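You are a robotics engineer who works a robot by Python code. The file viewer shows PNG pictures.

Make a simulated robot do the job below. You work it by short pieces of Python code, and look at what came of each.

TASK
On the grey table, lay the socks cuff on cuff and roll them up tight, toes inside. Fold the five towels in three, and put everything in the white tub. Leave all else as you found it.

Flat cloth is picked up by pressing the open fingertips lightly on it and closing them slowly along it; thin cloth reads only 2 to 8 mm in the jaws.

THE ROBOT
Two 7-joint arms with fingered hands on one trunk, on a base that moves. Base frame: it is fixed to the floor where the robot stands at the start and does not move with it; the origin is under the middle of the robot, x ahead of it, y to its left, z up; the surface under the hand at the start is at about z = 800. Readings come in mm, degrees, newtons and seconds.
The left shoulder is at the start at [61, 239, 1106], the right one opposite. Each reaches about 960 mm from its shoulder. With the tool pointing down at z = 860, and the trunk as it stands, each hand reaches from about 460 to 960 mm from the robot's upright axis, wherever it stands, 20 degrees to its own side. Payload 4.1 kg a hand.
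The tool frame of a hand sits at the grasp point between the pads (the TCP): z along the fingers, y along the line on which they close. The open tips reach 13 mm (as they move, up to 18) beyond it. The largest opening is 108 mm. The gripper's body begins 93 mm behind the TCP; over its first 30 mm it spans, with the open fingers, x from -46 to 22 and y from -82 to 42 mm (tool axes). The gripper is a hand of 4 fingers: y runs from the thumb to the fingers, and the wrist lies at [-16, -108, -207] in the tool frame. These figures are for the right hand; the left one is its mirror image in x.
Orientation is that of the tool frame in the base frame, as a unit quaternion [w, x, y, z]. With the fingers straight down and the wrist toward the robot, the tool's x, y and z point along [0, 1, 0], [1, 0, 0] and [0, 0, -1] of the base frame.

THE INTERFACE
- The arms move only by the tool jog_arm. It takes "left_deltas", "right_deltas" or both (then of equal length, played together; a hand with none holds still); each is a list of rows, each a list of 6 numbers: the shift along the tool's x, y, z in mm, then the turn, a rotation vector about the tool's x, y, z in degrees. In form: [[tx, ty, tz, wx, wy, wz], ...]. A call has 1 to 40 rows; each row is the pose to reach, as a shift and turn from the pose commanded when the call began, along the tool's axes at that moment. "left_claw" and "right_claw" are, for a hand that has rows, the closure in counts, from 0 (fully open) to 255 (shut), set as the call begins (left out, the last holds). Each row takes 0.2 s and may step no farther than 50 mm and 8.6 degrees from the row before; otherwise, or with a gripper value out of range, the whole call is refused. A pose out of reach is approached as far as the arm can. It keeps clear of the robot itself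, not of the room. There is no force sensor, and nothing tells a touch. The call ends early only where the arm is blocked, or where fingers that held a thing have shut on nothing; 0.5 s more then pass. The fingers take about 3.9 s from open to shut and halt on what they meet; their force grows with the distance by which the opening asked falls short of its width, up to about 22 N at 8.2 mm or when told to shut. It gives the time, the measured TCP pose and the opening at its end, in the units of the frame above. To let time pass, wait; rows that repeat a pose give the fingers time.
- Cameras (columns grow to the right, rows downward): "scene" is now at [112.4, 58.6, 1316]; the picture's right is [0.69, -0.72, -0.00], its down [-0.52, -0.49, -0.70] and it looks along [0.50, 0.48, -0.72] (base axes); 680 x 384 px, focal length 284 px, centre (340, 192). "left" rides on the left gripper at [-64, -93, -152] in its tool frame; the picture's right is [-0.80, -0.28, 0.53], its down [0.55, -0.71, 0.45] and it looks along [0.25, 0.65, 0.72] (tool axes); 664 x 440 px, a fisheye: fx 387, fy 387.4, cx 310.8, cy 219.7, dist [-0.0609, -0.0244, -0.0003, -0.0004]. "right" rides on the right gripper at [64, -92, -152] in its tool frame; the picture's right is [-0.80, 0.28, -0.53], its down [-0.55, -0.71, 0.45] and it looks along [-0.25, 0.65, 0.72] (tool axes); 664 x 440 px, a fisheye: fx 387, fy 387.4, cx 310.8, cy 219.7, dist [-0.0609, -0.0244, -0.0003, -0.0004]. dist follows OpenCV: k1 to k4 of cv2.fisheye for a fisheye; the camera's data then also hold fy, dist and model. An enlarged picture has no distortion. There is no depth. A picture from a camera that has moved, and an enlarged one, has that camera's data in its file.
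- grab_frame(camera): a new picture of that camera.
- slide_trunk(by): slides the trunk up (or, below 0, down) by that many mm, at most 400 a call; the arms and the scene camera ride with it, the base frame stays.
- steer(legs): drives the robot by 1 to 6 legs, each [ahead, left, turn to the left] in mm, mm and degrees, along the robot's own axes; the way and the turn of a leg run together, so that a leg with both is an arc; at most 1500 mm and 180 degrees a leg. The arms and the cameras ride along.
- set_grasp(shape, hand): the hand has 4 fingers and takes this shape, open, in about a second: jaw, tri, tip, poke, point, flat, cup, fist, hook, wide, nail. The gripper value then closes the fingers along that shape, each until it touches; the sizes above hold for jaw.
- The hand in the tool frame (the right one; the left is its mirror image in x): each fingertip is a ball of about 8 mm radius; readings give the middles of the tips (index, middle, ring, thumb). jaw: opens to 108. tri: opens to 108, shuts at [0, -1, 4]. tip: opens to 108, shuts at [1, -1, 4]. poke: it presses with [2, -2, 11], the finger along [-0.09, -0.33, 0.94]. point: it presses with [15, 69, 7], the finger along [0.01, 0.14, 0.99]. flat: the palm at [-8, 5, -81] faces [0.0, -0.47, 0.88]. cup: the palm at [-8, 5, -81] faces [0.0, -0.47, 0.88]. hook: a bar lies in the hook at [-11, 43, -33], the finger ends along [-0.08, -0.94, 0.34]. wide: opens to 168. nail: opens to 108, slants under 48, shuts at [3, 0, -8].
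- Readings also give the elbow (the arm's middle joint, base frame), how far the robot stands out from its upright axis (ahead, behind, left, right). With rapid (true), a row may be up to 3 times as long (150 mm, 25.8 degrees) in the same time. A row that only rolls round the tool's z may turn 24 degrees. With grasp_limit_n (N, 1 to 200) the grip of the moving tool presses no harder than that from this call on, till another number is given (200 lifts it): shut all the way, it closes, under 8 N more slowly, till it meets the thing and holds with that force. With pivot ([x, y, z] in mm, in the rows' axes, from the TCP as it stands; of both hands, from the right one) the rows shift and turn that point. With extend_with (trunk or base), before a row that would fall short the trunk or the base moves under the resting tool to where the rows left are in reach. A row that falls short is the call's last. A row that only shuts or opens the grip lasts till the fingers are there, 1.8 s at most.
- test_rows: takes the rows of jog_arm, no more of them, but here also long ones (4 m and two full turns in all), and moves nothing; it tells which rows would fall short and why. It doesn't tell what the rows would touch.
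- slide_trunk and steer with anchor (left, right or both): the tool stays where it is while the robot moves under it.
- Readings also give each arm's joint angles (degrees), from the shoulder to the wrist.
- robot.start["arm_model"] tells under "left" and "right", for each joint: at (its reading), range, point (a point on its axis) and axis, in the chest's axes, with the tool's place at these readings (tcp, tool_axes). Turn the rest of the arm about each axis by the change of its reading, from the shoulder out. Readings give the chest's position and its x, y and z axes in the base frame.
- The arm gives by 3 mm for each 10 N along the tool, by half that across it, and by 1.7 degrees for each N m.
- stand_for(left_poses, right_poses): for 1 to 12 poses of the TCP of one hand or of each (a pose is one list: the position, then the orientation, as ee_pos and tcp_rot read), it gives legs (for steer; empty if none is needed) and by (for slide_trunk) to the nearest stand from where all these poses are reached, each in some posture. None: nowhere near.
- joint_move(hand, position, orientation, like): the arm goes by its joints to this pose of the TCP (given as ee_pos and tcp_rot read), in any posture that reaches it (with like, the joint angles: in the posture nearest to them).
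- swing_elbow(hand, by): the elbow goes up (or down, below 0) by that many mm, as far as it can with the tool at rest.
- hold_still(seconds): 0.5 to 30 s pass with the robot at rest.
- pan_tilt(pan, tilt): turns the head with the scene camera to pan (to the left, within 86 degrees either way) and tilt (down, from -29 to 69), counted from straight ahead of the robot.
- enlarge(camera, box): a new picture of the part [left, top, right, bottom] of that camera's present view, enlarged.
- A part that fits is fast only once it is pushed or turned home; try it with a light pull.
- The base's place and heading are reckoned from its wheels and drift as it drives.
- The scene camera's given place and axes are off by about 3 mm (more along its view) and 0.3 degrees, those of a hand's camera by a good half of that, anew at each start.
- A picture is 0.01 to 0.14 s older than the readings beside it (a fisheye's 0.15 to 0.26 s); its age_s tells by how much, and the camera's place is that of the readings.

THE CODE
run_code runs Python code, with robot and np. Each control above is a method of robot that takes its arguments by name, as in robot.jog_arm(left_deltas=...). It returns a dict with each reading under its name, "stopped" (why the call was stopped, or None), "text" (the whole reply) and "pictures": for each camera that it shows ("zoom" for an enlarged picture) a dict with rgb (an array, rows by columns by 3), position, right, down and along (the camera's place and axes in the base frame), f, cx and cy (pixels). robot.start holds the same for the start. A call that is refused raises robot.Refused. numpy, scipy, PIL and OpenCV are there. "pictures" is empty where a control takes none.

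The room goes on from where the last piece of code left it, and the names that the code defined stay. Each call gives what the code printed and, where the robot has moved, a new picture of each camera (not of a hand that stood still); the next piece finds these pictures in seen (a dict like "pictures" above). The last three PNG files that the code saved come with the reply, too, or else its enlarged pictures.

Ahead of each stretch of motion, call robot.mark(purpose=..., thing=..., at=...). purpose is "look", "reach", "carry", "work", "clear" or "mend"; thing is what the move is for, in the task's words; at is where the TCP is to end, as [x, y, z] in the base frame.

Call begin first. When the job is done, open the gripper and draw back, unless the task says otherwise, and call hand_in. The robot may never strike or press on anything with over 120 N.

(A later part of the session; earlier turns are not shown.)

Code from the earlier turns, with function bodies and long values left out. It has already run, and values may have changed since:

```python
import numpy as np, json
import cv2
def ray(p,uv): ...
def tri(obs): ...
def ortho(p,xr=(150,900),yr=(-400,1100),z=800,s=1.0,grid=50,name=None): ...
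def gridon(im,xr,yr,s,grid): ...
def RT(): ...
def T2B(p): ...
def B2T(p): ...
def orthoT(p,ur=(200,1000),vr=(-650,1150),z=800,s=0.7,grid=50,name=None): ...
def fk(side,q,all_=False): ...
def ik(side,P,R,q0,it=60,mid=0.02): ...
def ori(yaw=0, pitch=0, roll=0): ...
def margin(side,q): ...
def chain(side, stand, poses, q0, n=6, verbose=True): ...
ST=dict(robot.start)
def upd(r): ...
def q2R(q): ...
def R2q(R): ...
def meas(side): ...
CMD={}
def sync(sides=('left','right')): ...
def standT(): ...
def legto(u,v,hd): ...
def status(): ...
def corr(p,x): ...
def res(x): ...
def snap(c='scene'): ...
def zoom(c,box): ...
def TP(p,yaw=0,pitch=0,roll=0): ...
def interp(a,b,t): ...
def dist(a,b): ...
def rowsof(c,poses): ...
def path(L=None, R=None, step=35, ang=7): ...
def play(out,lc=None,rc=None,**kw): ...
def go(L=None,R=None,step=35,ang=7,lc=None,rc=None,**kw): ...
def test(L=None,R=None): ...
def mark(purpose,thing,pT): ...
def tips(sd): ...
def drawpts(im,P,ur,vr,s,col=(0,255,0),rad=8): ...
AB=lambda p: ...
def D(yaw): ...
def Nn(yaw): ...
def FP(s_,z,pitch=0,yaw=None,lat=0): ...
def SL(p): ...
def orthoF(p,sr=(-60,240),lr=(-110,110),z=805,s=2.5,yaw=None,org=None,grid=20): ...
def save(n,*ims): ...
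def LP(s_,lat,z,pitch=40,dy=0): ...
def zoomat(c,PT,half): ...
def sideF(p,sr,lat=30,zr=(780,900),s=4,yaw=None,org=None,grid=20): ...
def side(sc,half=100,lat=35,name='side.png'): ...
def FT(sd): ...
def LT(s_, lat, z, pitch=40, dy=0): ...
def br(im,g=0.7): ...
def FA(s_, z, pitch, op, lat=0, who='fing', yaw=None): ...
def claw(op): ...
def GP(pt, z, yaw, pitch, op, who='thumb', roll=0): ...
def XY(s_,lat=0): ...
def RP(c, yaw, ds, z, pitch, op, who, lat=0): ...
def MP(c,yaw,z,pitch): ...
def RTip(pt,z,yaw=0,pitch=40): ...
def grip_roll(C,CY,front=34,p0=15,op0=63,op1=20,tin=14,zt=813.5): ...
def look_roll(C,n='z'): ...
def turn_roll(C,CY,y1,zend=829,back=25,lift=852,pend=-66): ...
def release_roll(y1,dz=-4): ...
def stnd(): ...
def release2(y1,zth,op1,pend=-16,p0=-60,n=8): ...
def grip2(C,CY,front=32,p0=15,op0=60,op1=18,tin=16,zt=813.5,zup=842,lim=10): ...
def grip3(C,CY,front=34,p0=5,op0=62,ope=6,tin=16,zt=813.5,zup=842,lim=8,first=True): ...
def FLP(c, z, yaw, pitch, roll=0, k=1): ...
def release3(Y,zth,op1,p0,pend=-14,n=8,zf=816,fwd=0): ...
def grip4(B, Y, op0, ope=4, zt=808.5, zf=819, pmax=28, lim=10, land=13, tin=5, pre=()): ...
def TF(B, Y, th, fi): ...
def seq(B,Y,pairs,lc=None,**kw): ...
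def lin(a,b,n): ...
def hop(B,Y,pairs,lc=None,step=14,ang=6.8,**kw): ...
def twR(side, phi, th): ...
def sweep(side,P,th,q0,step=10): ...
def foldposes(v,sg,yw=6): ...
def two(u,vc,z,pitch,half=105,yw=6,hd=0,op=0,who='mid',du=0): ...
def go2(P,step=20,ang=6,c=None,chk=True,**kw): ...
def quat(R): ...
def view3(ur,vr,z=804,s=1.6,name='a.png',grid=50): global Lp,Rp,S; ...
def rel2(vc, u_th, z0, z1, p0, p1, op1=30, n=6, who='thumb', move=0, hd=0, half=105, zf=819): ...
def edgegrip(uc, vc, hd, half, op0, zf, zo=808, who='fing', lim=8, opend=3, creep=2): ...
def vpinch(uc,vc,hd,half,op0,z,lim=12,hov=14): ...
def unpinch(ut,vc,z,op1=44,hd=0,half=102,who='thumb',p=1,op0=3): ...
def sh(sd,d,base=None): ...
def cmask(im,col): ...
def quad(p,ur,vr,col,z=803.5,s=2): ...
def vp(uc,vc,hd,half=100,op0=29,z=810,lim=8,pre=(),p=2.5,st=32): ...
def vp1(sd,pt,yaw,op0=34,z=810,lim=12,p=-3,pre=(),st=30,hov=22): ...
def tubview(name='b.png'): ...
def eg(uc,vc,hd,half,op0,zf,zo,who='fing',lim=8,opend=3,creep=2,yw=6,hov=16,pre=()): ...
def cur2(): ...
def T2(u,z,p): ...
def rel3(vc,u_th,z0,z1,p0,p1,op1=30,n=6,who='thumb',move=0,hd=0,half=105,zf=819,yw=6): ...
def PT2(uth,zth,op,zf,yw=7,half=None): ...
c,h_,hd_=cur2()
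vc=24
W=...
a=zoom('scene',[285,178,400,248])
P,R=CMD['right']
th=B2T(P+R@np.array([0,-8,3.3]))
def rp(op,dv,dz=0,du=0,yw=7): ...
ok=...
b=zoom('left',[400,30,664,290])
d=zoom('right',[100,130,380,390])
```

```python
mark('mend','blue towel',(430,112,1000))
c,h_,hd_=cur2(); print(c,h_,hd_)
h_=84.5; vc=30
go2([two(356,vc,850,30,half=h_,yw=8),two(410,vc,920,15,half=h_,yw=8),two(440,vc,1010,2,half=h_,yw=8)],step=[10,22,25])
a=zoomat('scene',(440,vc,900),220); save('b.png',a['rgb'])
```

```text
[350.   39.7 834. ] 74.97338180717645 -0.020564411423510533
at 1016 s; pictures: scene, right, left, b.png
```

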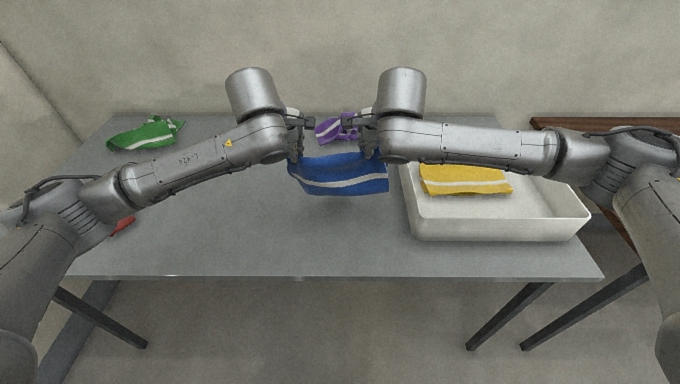

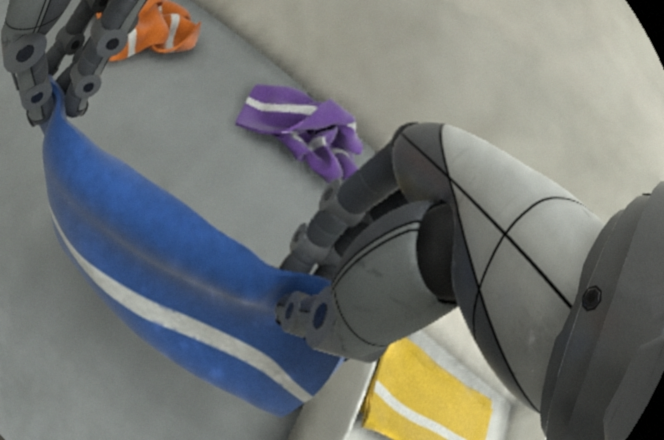

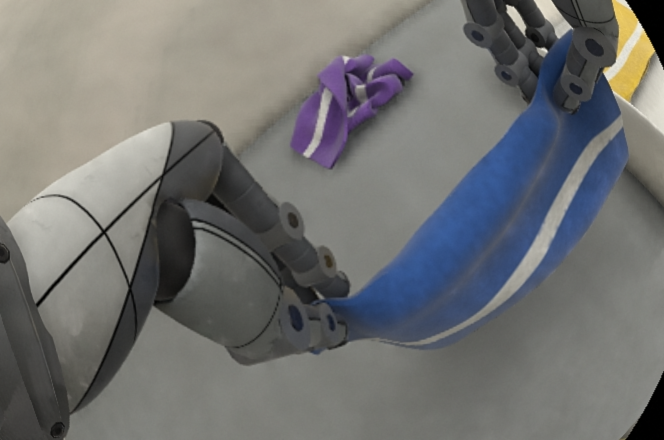

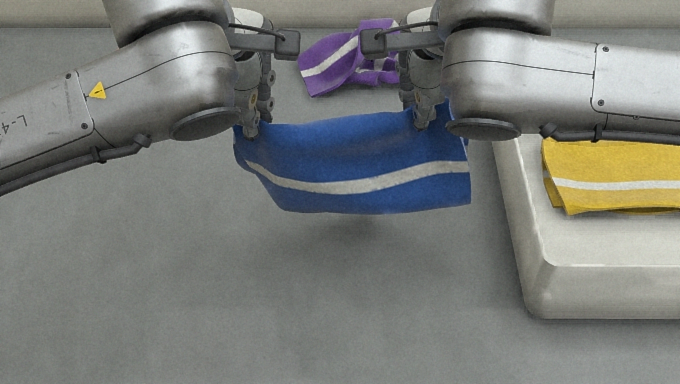

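```python
mark('mend','blue towel',(350,-55,834))
W=[two(500,vc,925,30,half=h_,yw=8),two(440,vc,902,35,half=h_,yw=8),two(385,vc,865,35,half=h_,yw=8),two(350,vc,830,33,half=h_,yw=8)]
if go2(W,step=[22,18,18,14]):
    P,R=CMD['right']; m=B2T(P+R@np.array([0,0,4.])); print(m)
    rows=[GP(m[:2],m[2]+dz,8,p,0,'mid') for dz,p in ((0,30),(1,26),(2,22),(3,18),(4,14),(6,12),(10,10),(20,8),(38,6),(55,5))]
    play({'right':rows},rc=claw(40))
    a=zoomat('scene',(420,20,815),170); save('b.png',br(a['rgb'],0.7))
    view3((280,600),(-160,200),z=808,s=1.3)
```

```text
[350.  -54.5 830. ]
at 1022 s; pictures: scene, right, left, b.png, a.png
```

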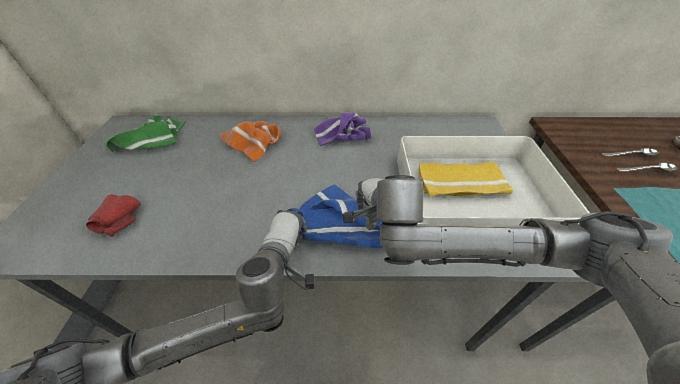

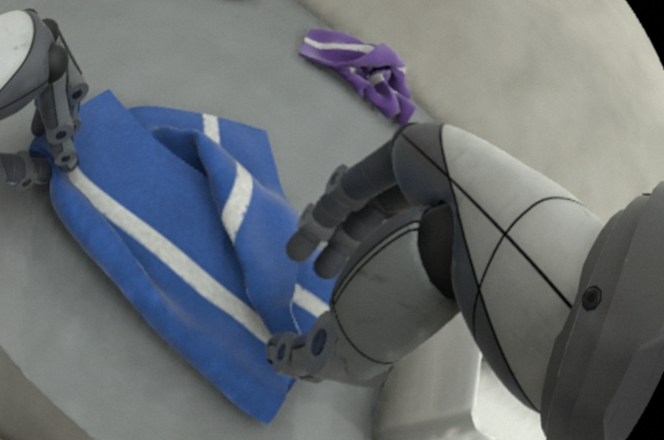

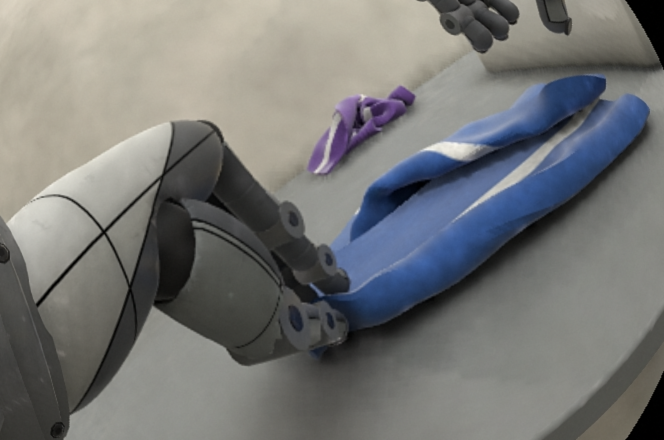

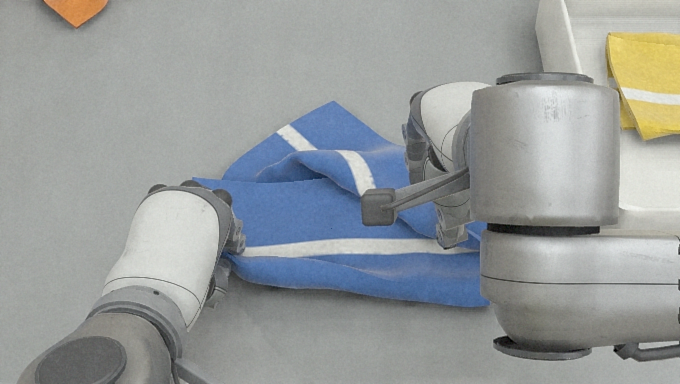

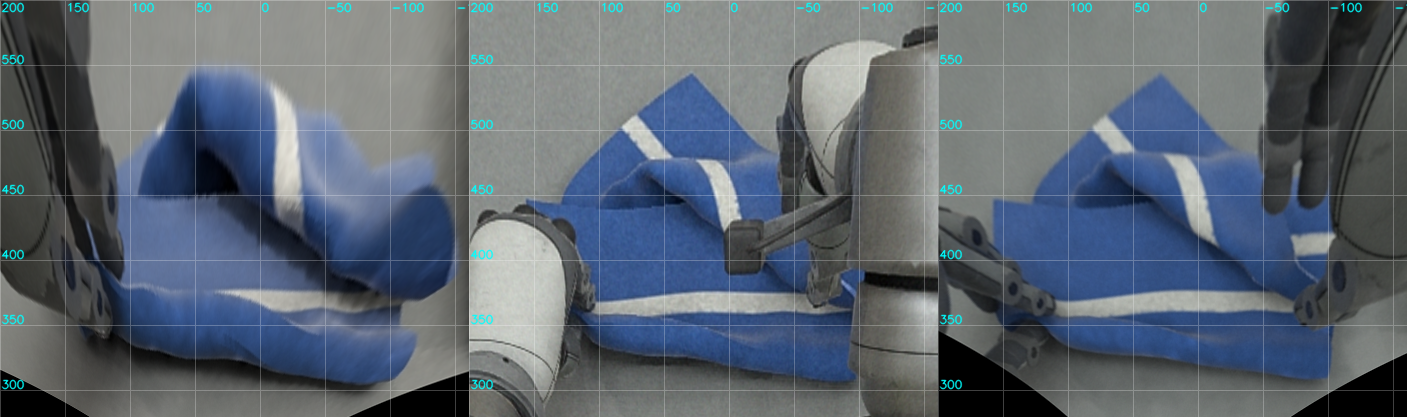

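```python
def eg1(sd,pt,yaw,op0,zf,zo,who='fing',lim=10,opend=3,creep=2,hov=16,pre=(),st=26):
    sg=1 if who=='fing' else -1
    def pose(op,z,k=0):
        p=sg*np.degrees(np.arcsin(min(0.38,(zf-zo)/(op+16))))+2
        return GP(np.array(pt,float)-sg*k*D(yaw),z,yaw,p,op,who)
    W=list(pre)+[pose(op0,zf+hov),pose(op0,zf)]; k={'left':'lc','right':'rc'}[sd]
    r=robot.test_rows(**{sd+'_deltas':rowsof(CMD[sd],W)})
    if 'every row is in reach' not in r['text']: print(r['text'][:900]); return False
    if not go(**{'L' if sd=='left' else 'R':W},step=[st]*(len(pre)+1)+[6],**{k:claw(op0)}): return False
    print('down',ST[sd+'_opening'],tips(sd)[[0,1,3]])
    n=int(np.ceil((op0-opend)/5.6)); rows=[pose(max(opend,op0-5.6*(i+0.5)),zf,creep*(i+1)/n) for i in range(n)]; rows+=[rows[-1]]*2
    ok=play({sd:rows},**{k:255},grasp_limit_n=lim)
    print('shut',ST[sd+'_opening'],tips(sd)[[0,1,3]]); return ok
mark('mend','blue towel',(330,-62,815))
if eg1('right',(338,-62),2,30,814.5,808.5):
    c,h_,hd_=cur2(); print(c,h_,hd_)
    a=zoom('right',[100,130,380,390]); save('b.png',br(a['rgb'],0.6))
    h_=89; vc=26
    go2([two(345,vc,850,25,half=h_,yw=7,hd=-4),two(410,vc,925,15,half=h_,yw=7),two(440,vc,1020,2,half=h_,yw=7)],step=[10,22,25])
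    a=zoomat('scene',(440,vc,900),220); save('a.png',a['rgb'])
```

```text
down 30.8 [[336.7 -52.3 817.6]
 [337.3 -71.3 817.9]
 [291.2 -64.1 810.2]]
shut 0.0 [[328.6 -52.2 816.3]
 [333.1 -71.5 814.9]
 [313.8 -61.6 811.4]]
[338.   26.  820.8] 89.26708757148094 -7.715356643878292
at 1030 s; pictures: scene, right, left, b.png, a.png
```

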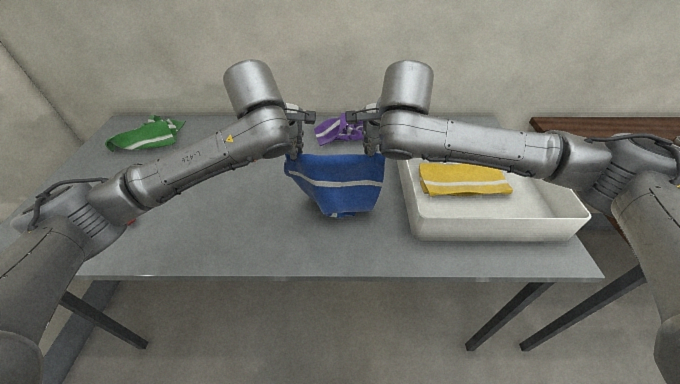

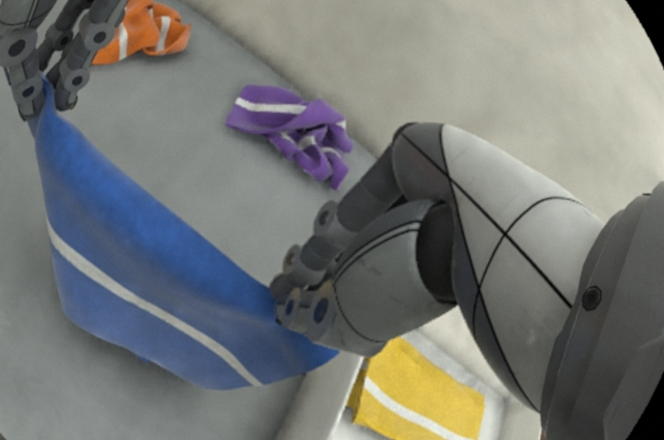

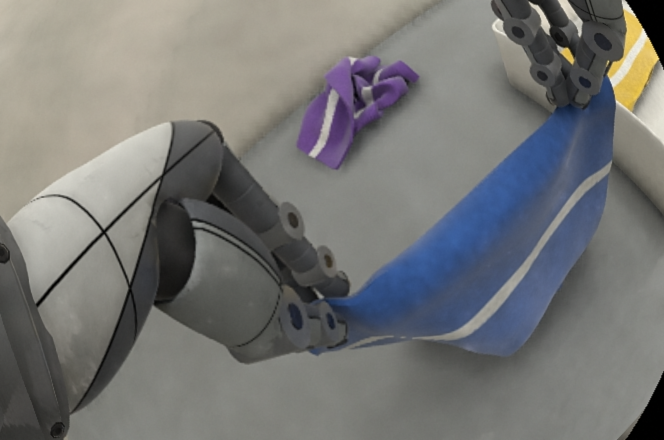

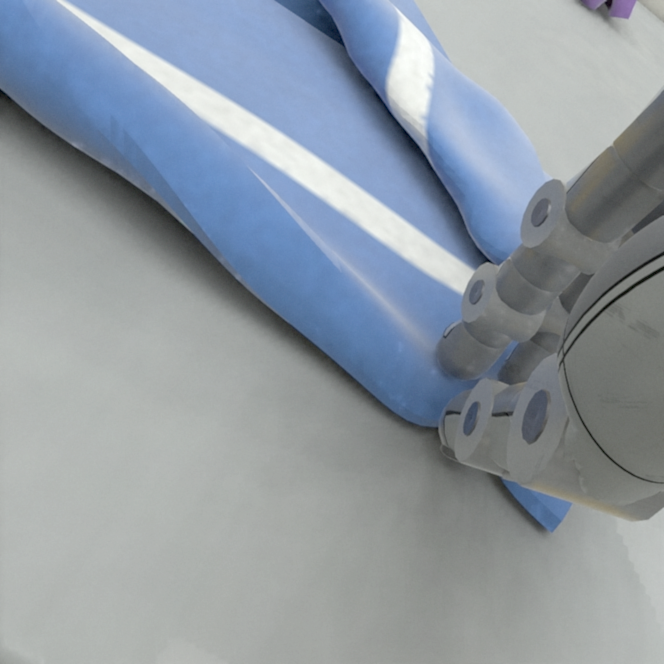

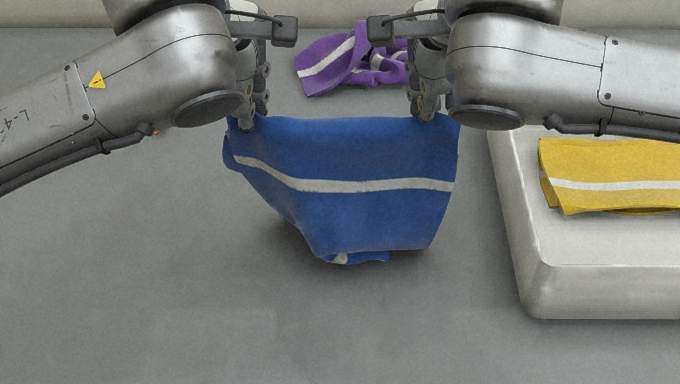

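```python
mark('mend','blue towel',(520,115,1140))
go2([two(480,vc,1090,2,half=h_,yw=6),two(520,vc,1140,2,half=h_,yw=6)],step=[22,22])
a=zoomat('scene',(520,vc,980),240); save('a.png',br(a['rgb']))
```

```text
at 1033 s; pictures: scene, right, left, a.png
```

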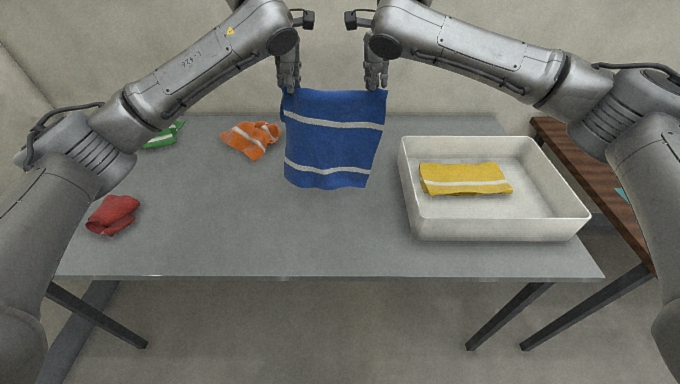

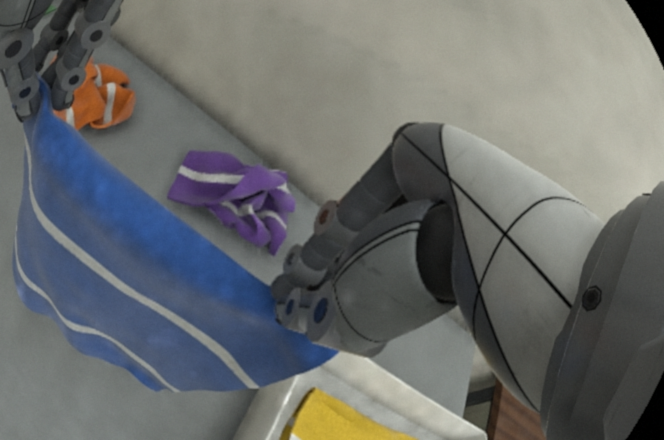

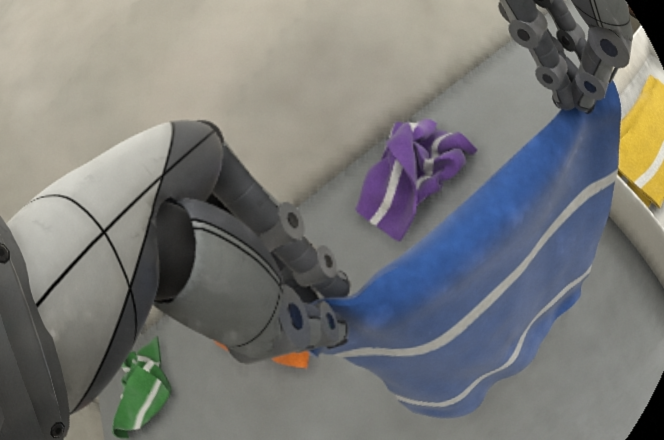

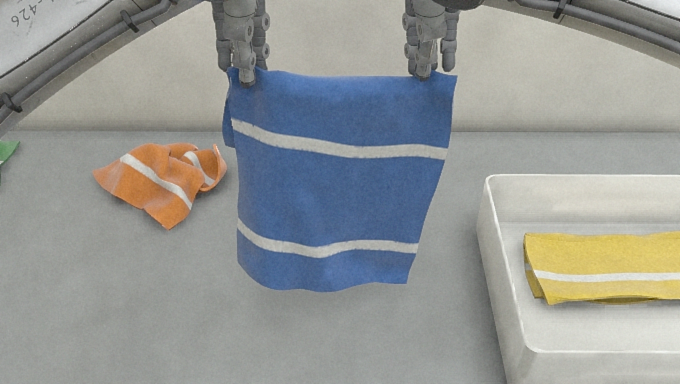

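```python
mark('mend','blue towel',(335,115,826))
vc=30
W=[two(640,vc,1122,8,half=h_),two(615,vc,1098,9,half=h_),two(535,vc,1066,12,half=h_),two(478,vc,1008,17,half=h_),two(416,vc,935,24,half=h_),two(356,vc,862,31,half=h_),two(328,vc,826,35,half=h_)]
if go2(W,step=[24,14,20,24,24,22,14]):
    view3((280,680),(-160,200),z=806,s=1.3)
```

```text
at 1041 s; pictures: scene, right, left, a.png
```

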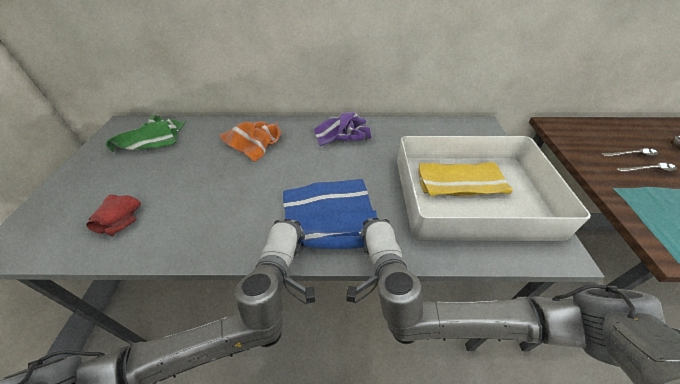

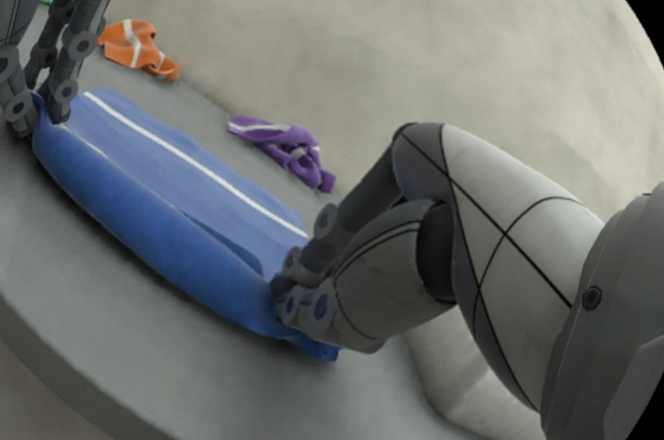

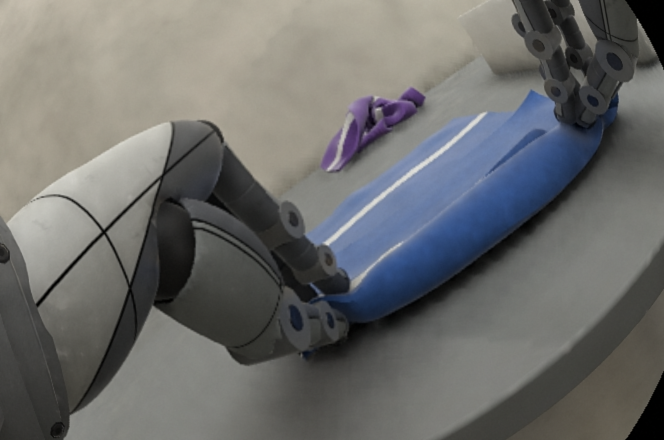

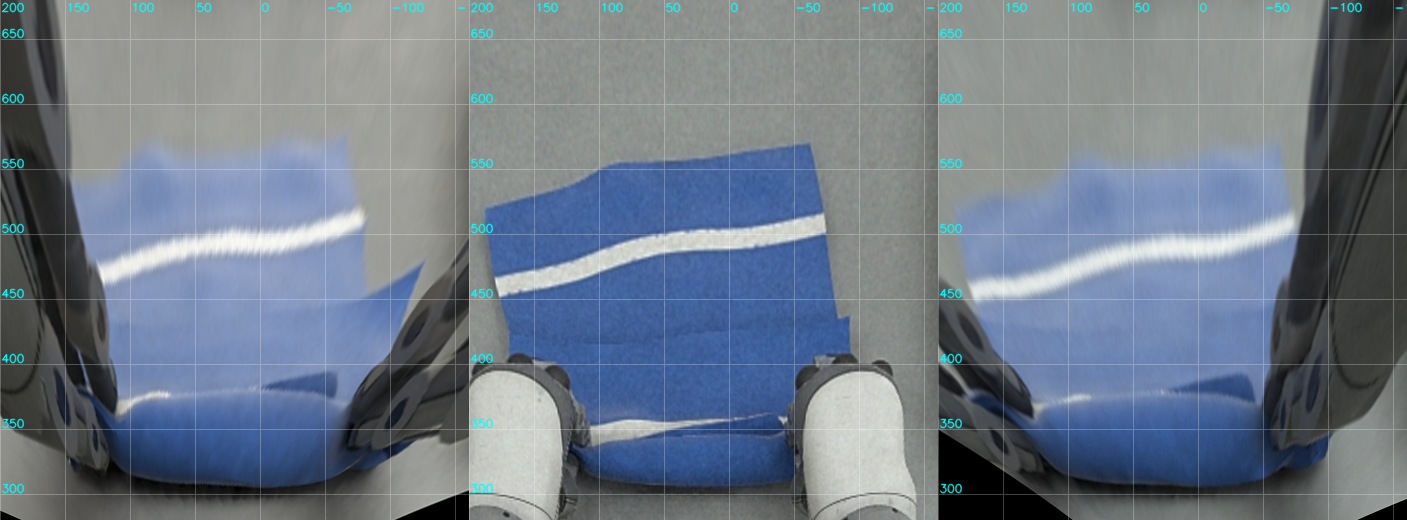

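```python
def onU(p,uv,u):
    o=B2T(p['position']); d=RT().T@ray(p,uv); return o+d*(u-o[0])/d[0]
for nm,uv in dict(topR=(455,76),midR=(446,153),botR=(417,248),edgeR=(405,283),topL=(232,70),midL=(233,125),botL=(238,222),edgeL=(238,262),shortL=(224,147),midM=(340,150),botM=(320,250),edgeM=(320,291)).items():
    print(nm,[onU(a,uv,u).round()[1:] for u in (500,520,540)])
b=zoomat('scene',(420,40,815),190); save('b.png',cv2.resize(br(b['rgb'],0.6),None,fx=1.6,fy=1.6,interpolation=cv2.INTER_CUBIC))
```

```text
topR [array([ -94., 1140.]), array([ -98., 1130.]), array([-102., 1120.])]
midR [array([ -95., 1049.]), array([ -98., 1036.]), array([-102., 1023.])]
botR [array([-72., 905.]), array([-75., 887.]), array([-78., 870.])]
edgeR [array([-60., 841.]), array([-63., 821.]), array([-65., 801.])]
topL [array([ 132., 1149.]), array([ 136., 1139.]), array([ 140., 1129.])]
midL [array([ 140., 1087.]), array([ 144., 1075.]), array([ 149., 1063.])]
botL [array([154., 952.]), array([158., 935.]), array([163., 919.])]
edgeL [array([163., 884.]), array([168., 865.]), array([173., 846.])]
shortL [array([ 154., 1059.]), array([ 159., 1047.]), array([ 164., 1034.])]
midM [array([  25., 1054.]), array([  25., 1041.]), array([  26., 1028.])]
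botM [array([ 54., 904.]), array([ 55., 886.]), array([ 56., 868.])]
edgeM [array([ 57., 827.]), array([ 58., 807.]), array([ 60., 786.])]
at 1041 s; pictures: b.png
```

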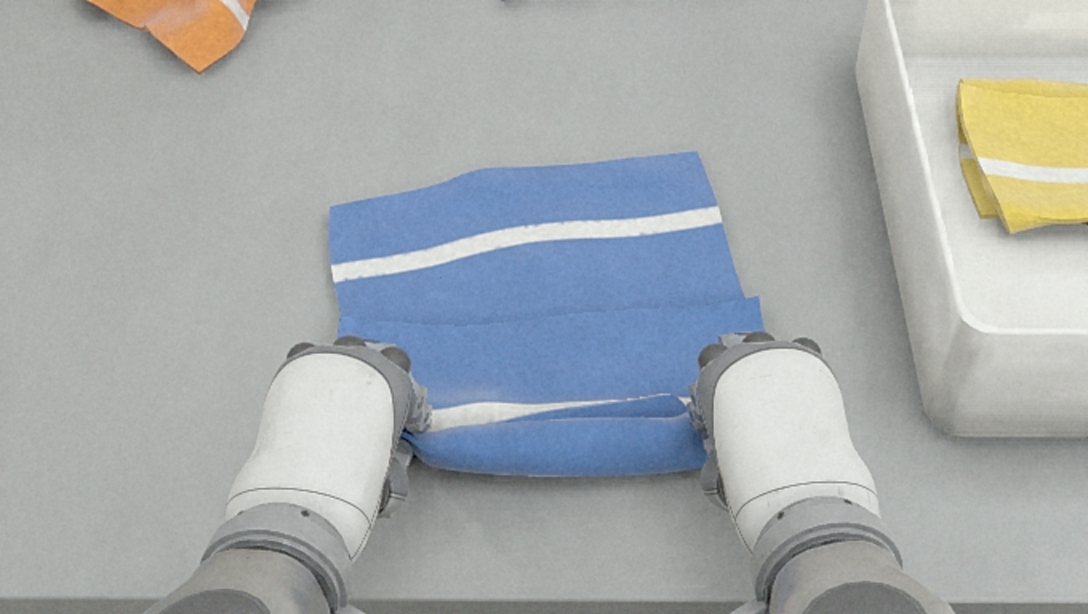

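```python
mark('mend','blue towel',(500,157,812))
rows=[two(328,vc,826+dz,p,half=h_) for dz,p in ((0,32),(0,28),(1,24),(2,20),(4,16),(8,12),(18,8),(36,5))]
play({'left':[r[0] for r in rows],'right':[r[1] for r in rows]},lc=claw(28),rc=claw(28))
go2([two(400,42,885,3,half=96,hd=5),two(470,52,872,2.5,half=101,hd=10)],step=28)
view3((280,620),(-140,220),z=804,s=1.4)
```

```text
at 1044 s; pictures: scene, right, left, a.png
```

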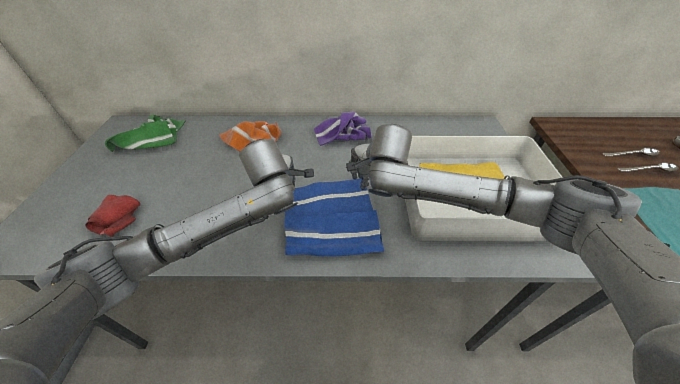

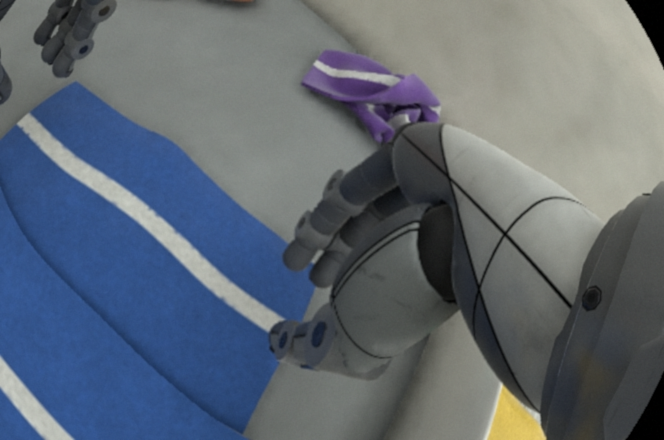

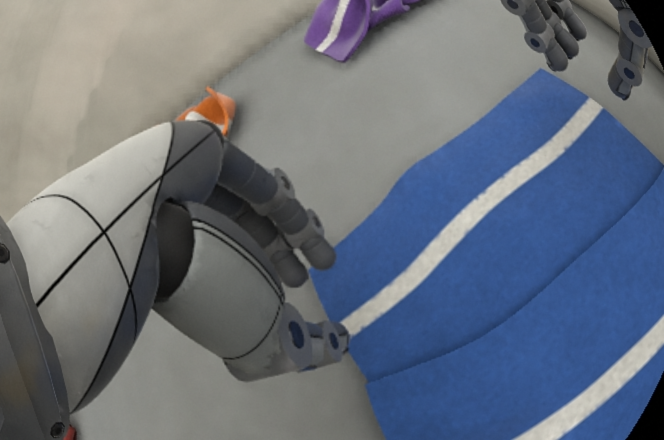

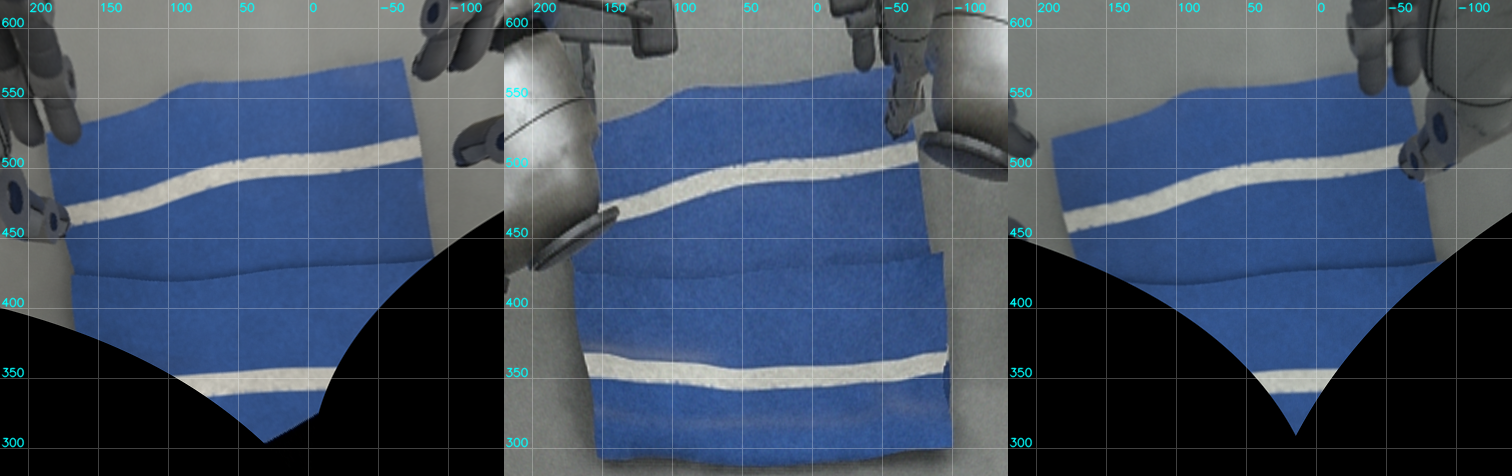

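```python
if vp(524,57,12,half=102,op0=27,z=809.3,lim=10,p=2.5):
    a=zoom('left',[250,220,450,400]); b=zoom('right',[214,220,414,400]); save('b.png',br(a['rgb']),br(b['rgb']))
    mark('mend','blue towel',(600,135,1245))
    W=[two(520,56,840,2.5,half=102,hd=11),two(490,48,930,2.5,half=102.5,hd=6),two(490,40,1060,3,half=103,hd=2),two(600,36,1245,10,half=103)]
    go2(W,step=[12,24,28,28]); status()
    a=zoomat('scene',(600,36,1030),300); save('a.png',br(a['rgb']))
```

```text
down 27.6 28.3 [813.1 812.4 811.6] [813.3 812.8 811.7]
shut 0.0 0.0 [812.5 811.  812.6] [813.6 813.2 812.7]
t 1055.4 stand [-228.5   15.7   -0.6] chest z 1230.9 out [870.0, 290.0, 420.0, 410.0]
left [ 598.9  139.2 1250. ] yaw -6 pitch 10 open 0.0 cmd-err [-0.4  0.1  1.1] q [ 80.  35. -39.  81.  45. -87.  42.] elb [ 236.  351. 1242.]
right [ 598.4  -67.  1249.2] yaw 6 pitch 10 open 0.0 cmd-err [-0.9  0.   0.3] q [ 90.  38. -57.  79.  55. -78.  52.] elb [ 229. -320. 1301.]
at 1056 s; pictures: scene, right, left, b.png, a.png
```

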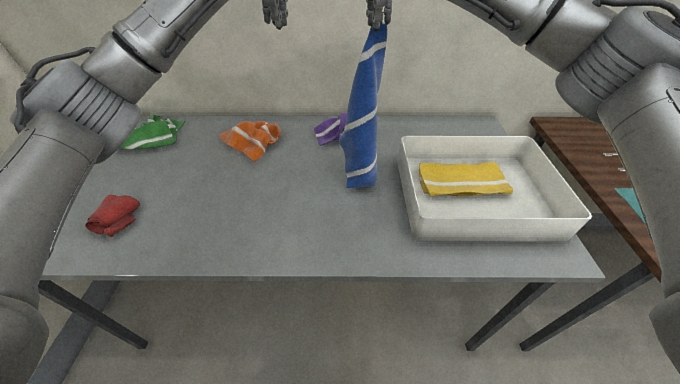

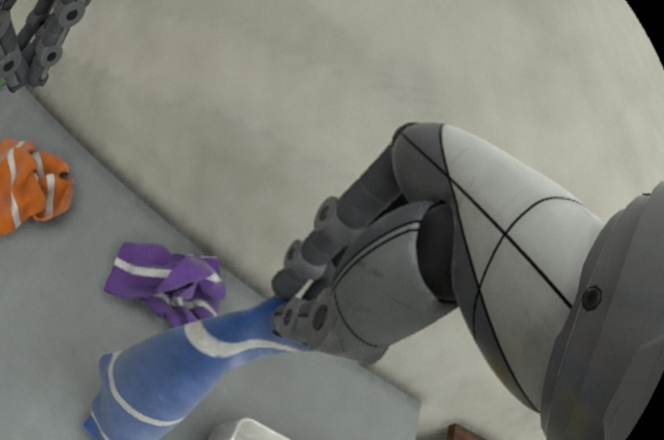

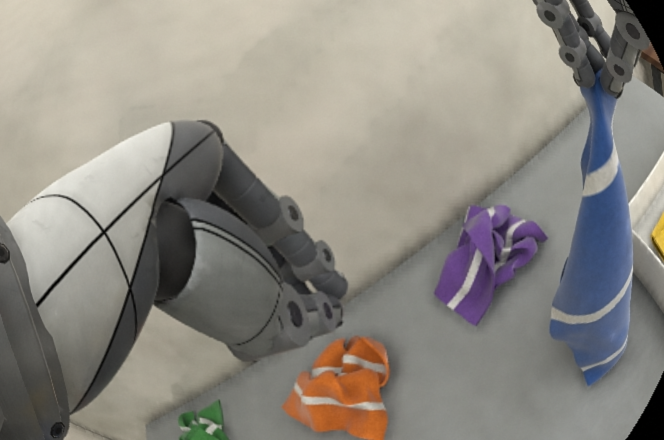

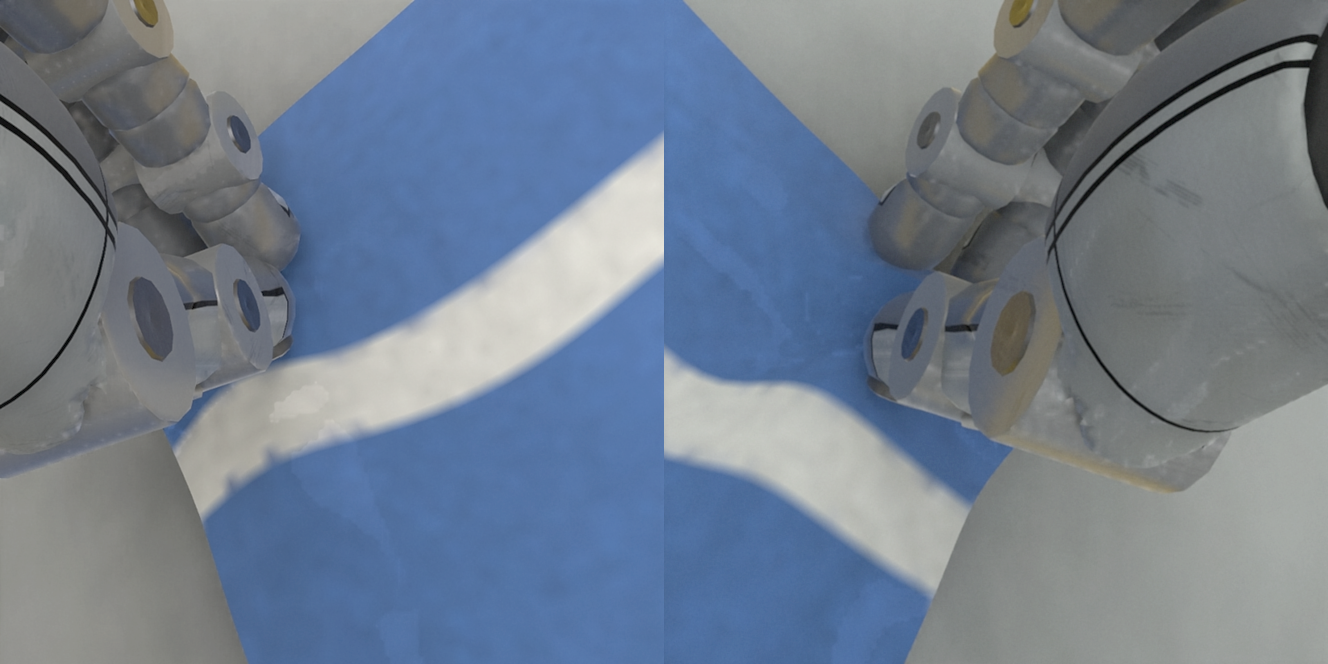

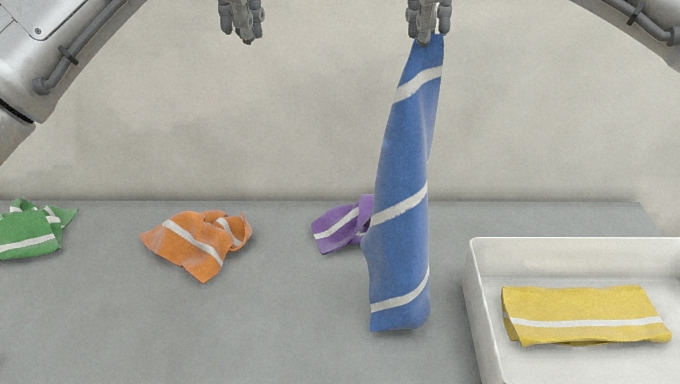

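```python
Z1=zoomat('left',(600,-45,1020),170); Z2=zoomat('right',(600,-45,1000),150); Z3=zoomat('scene',(600,-45,1040),200)
save('a.png',br(Z1['rgb'],0.6),br(Z2['rgb'],0.6)); save('b.png',cv2.resize(br(Z3['rgb'],0.6),None,fx=1.6,fy=1.6,interpolation=cv2.INTER_CUBIC))
print(tips('left'),tips('right'))
```

```text
[[ 601.   130.3 1246.6]
 [ 604.2  149.4 1247.6]
 [ 605.5  166.3 1249.8]
 [ 590.4  139.6 1245.3]] [[ 601.9  -58.9 1245.3]
 [ 604.1  -76.4 1244.3]
 [ 601.2  -93.7 1249.9]
 [ 586.7  -67.9 1243.4]]
at 1059 s; pictures: a.png, b.png
```

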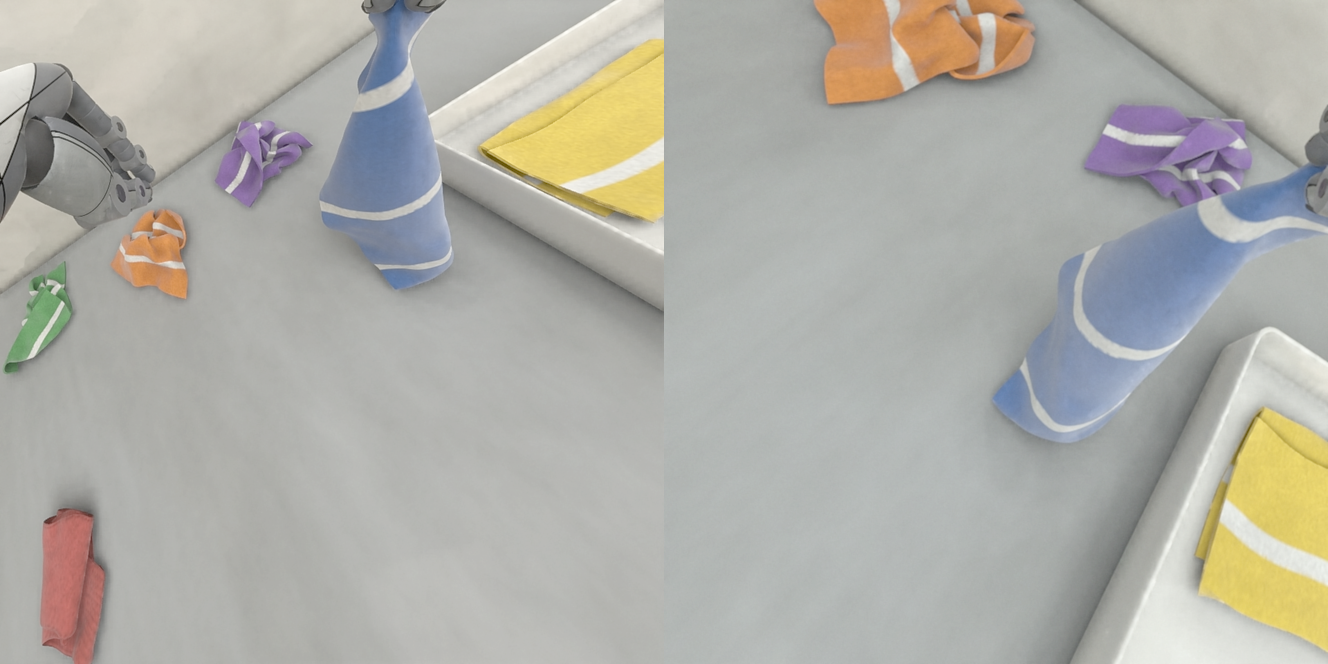

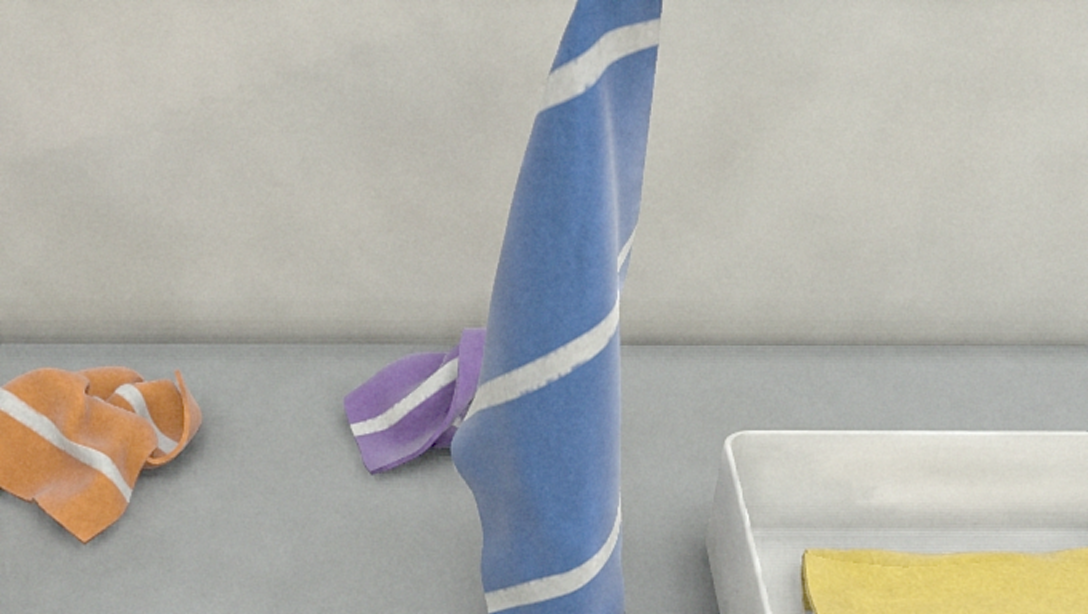

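```python
mark('mend','blue towel',(530,-10,1280))
Rw=[TP((570,-45,1278),35,8),TP((530,-10,1280),92,5)]
Lw=[TP((560,190,1190),-6,10),TP((500,220,1080),-20,15)]
r=test(Lw,Rw)
if 'every row is in reach' in r['text']:
    go(L=Lw,R=Rw,step=30,ang=6,lc=claw(45)); status()
    Z1=zoomat('left',(530,0,1030),150); Z3=zoomat('scene',(530,0,1040),200)
    save('a.png',br(Z1['rgb'],0.6),br(Z3['rgb'],0.6))
```

```text
every row is in reach
left fingertips at the last pose, as now bent (base frame): [[423.0, 340.0, 1077.0], [424.0, 359.0, 1078.0], [426.0, 377.0, 1080.0], [412.0, 349.0, 1075.0]]
right fingertips at the last pose, as now bent (base frame): [[502.0, 138.0, 1276.0], [520.0, 144.0, 1276.0], [537.0, 145.0, 1280.0], [515.0, 125.0, 1275.0]]
t 1063.3 stand [-228.5   15.7   -0.6] chest z 1231.9 out [830.0, 290.0, 570.0, 310.0]
left [ 499.8  220.6 1080. ] yaw -20 pitch 15 open 43.8 cmd-err [-0.2  0.6 -0. ] q [ 48.  50. -33. 113.  43. -71.  37.] elb [ 125.  495. 1101.]
right [ 532.8   -8.1 1280.7] yaw 92 pitch 5 open 0.0 cmd-err [2.8 1.9 0.7] q [103.  22. -38.  31. 103. -97. -53.] elb [ 230. -204. 1365.]
at 1064 s; pictures: scene, right, left, a.png
```

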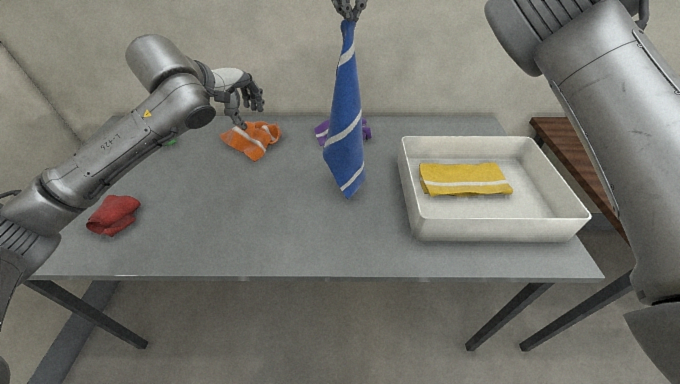

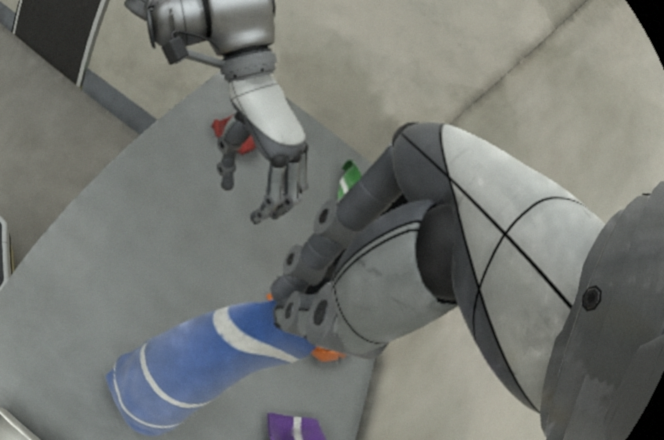

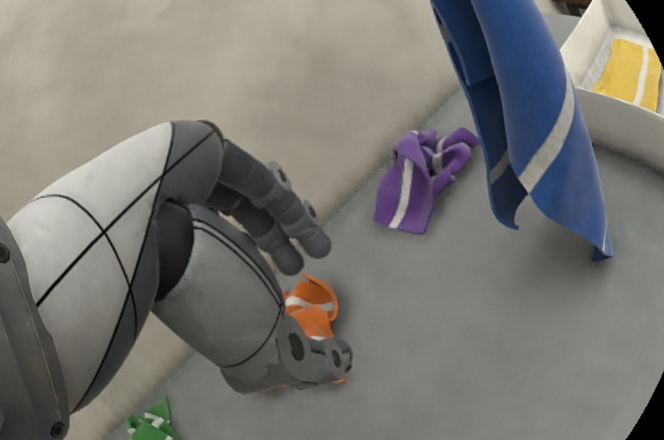

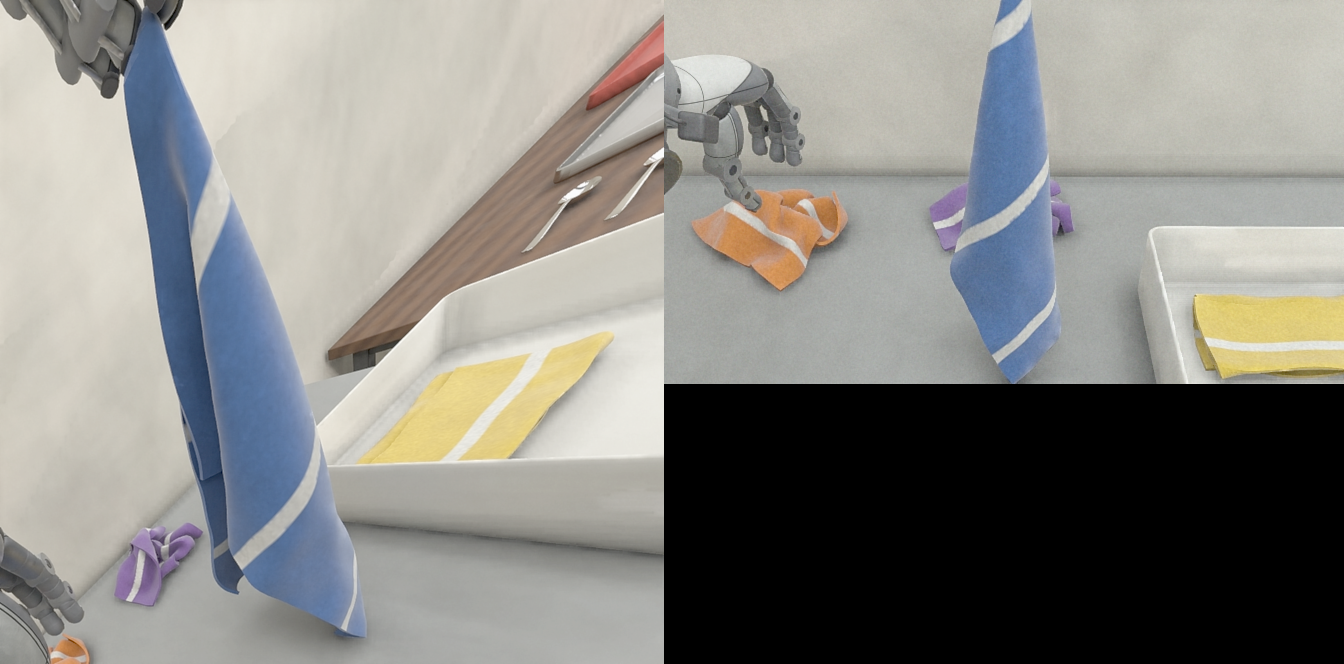

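```python
o=B2T(Z1['position']); print(o)
A=B2T(meas('right')[0])
for nm,uv in dict(B=(201,479),e1=(183,400),e2=(160,320),e3=(135,180),cone=(232,560),cone2=(222,450),cone3=(200,290)).items():
    d=RT().T@ray(Z1,uv); d/=np.linalg.norm(d)
    print(nm,[( (o+d*t).round(), round(np.linalg.norm(o+d*t-A))) for t in (260,300,340,380)])
Z4=zoom('left',[420,0,540,130]); save('a.png',br(Z4['rgb'],0.5))
print(ori(0,0,90).round(2), ori(0,0,-90).round(2))
```

```text
[ 356.1  204.  1202.1]
B [(array([ 532.,   56., 1081.]), 210), (array([ 559.,   33., 1062.]), 224), (array([ 586.,   10., 1044.]), 243), (array([ 613.,  -13., 1025.]), 268)]
e1 [(array([ 542.,   36., 1134.]), 154), (array([ 571.,   10., 1123.]), 163), (array([ 600.,  -16., 1113.]), 181), (array([ 628.,  -41., 1102.]), 205)]
e2 [(array([ 546.,   28., 1182.]), 106), (array([ 575.,    0., 1179.]), 111), (array([ 604.,  -27., 1176.]), 129), (array([ 634.,  -54., 1172.]), 155)]
e3 [(array([ 537.,   21., 1238.]), 52), (array([ 565.,   -7., 1243.]), 49), (array([ 593.,  -35., 1249.]), 73), (array([ 621.,  -64., 1254.]), 107)]
cone [(array([ 502.,   83., 1025.]), 273), (array([525.,  64., 998.]), 292), (array([547.,  45., 970.]), 315), (array([570.,  27., 943.]), 342)]
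cone2 [(array([ 523.,   38., 1092.]), 194), (array([ 549.,   12., 1075.]), 207), (array([ 574.,  -13., 1058.]), 226), (array([ 600.,  -39., 1041.]), 251)]
cone3 [(array([ 529.,   11., 1180.]), 102), (array([ 555.,  -19., 1177.]), 107), (array([ 582.,  -49., 1173.]), 125), (array([ 608.,  -78., 1170.]), 151)]
[[ 0.  1.  0.]
 [ 0.  0.  1.]
 [ 1.  0. -0.]] [[ 0.  1.  0.]
 [ 0.  0. -1.]
 [-1.  0. -0.]]
at 1067 s; pictures: a.png
```

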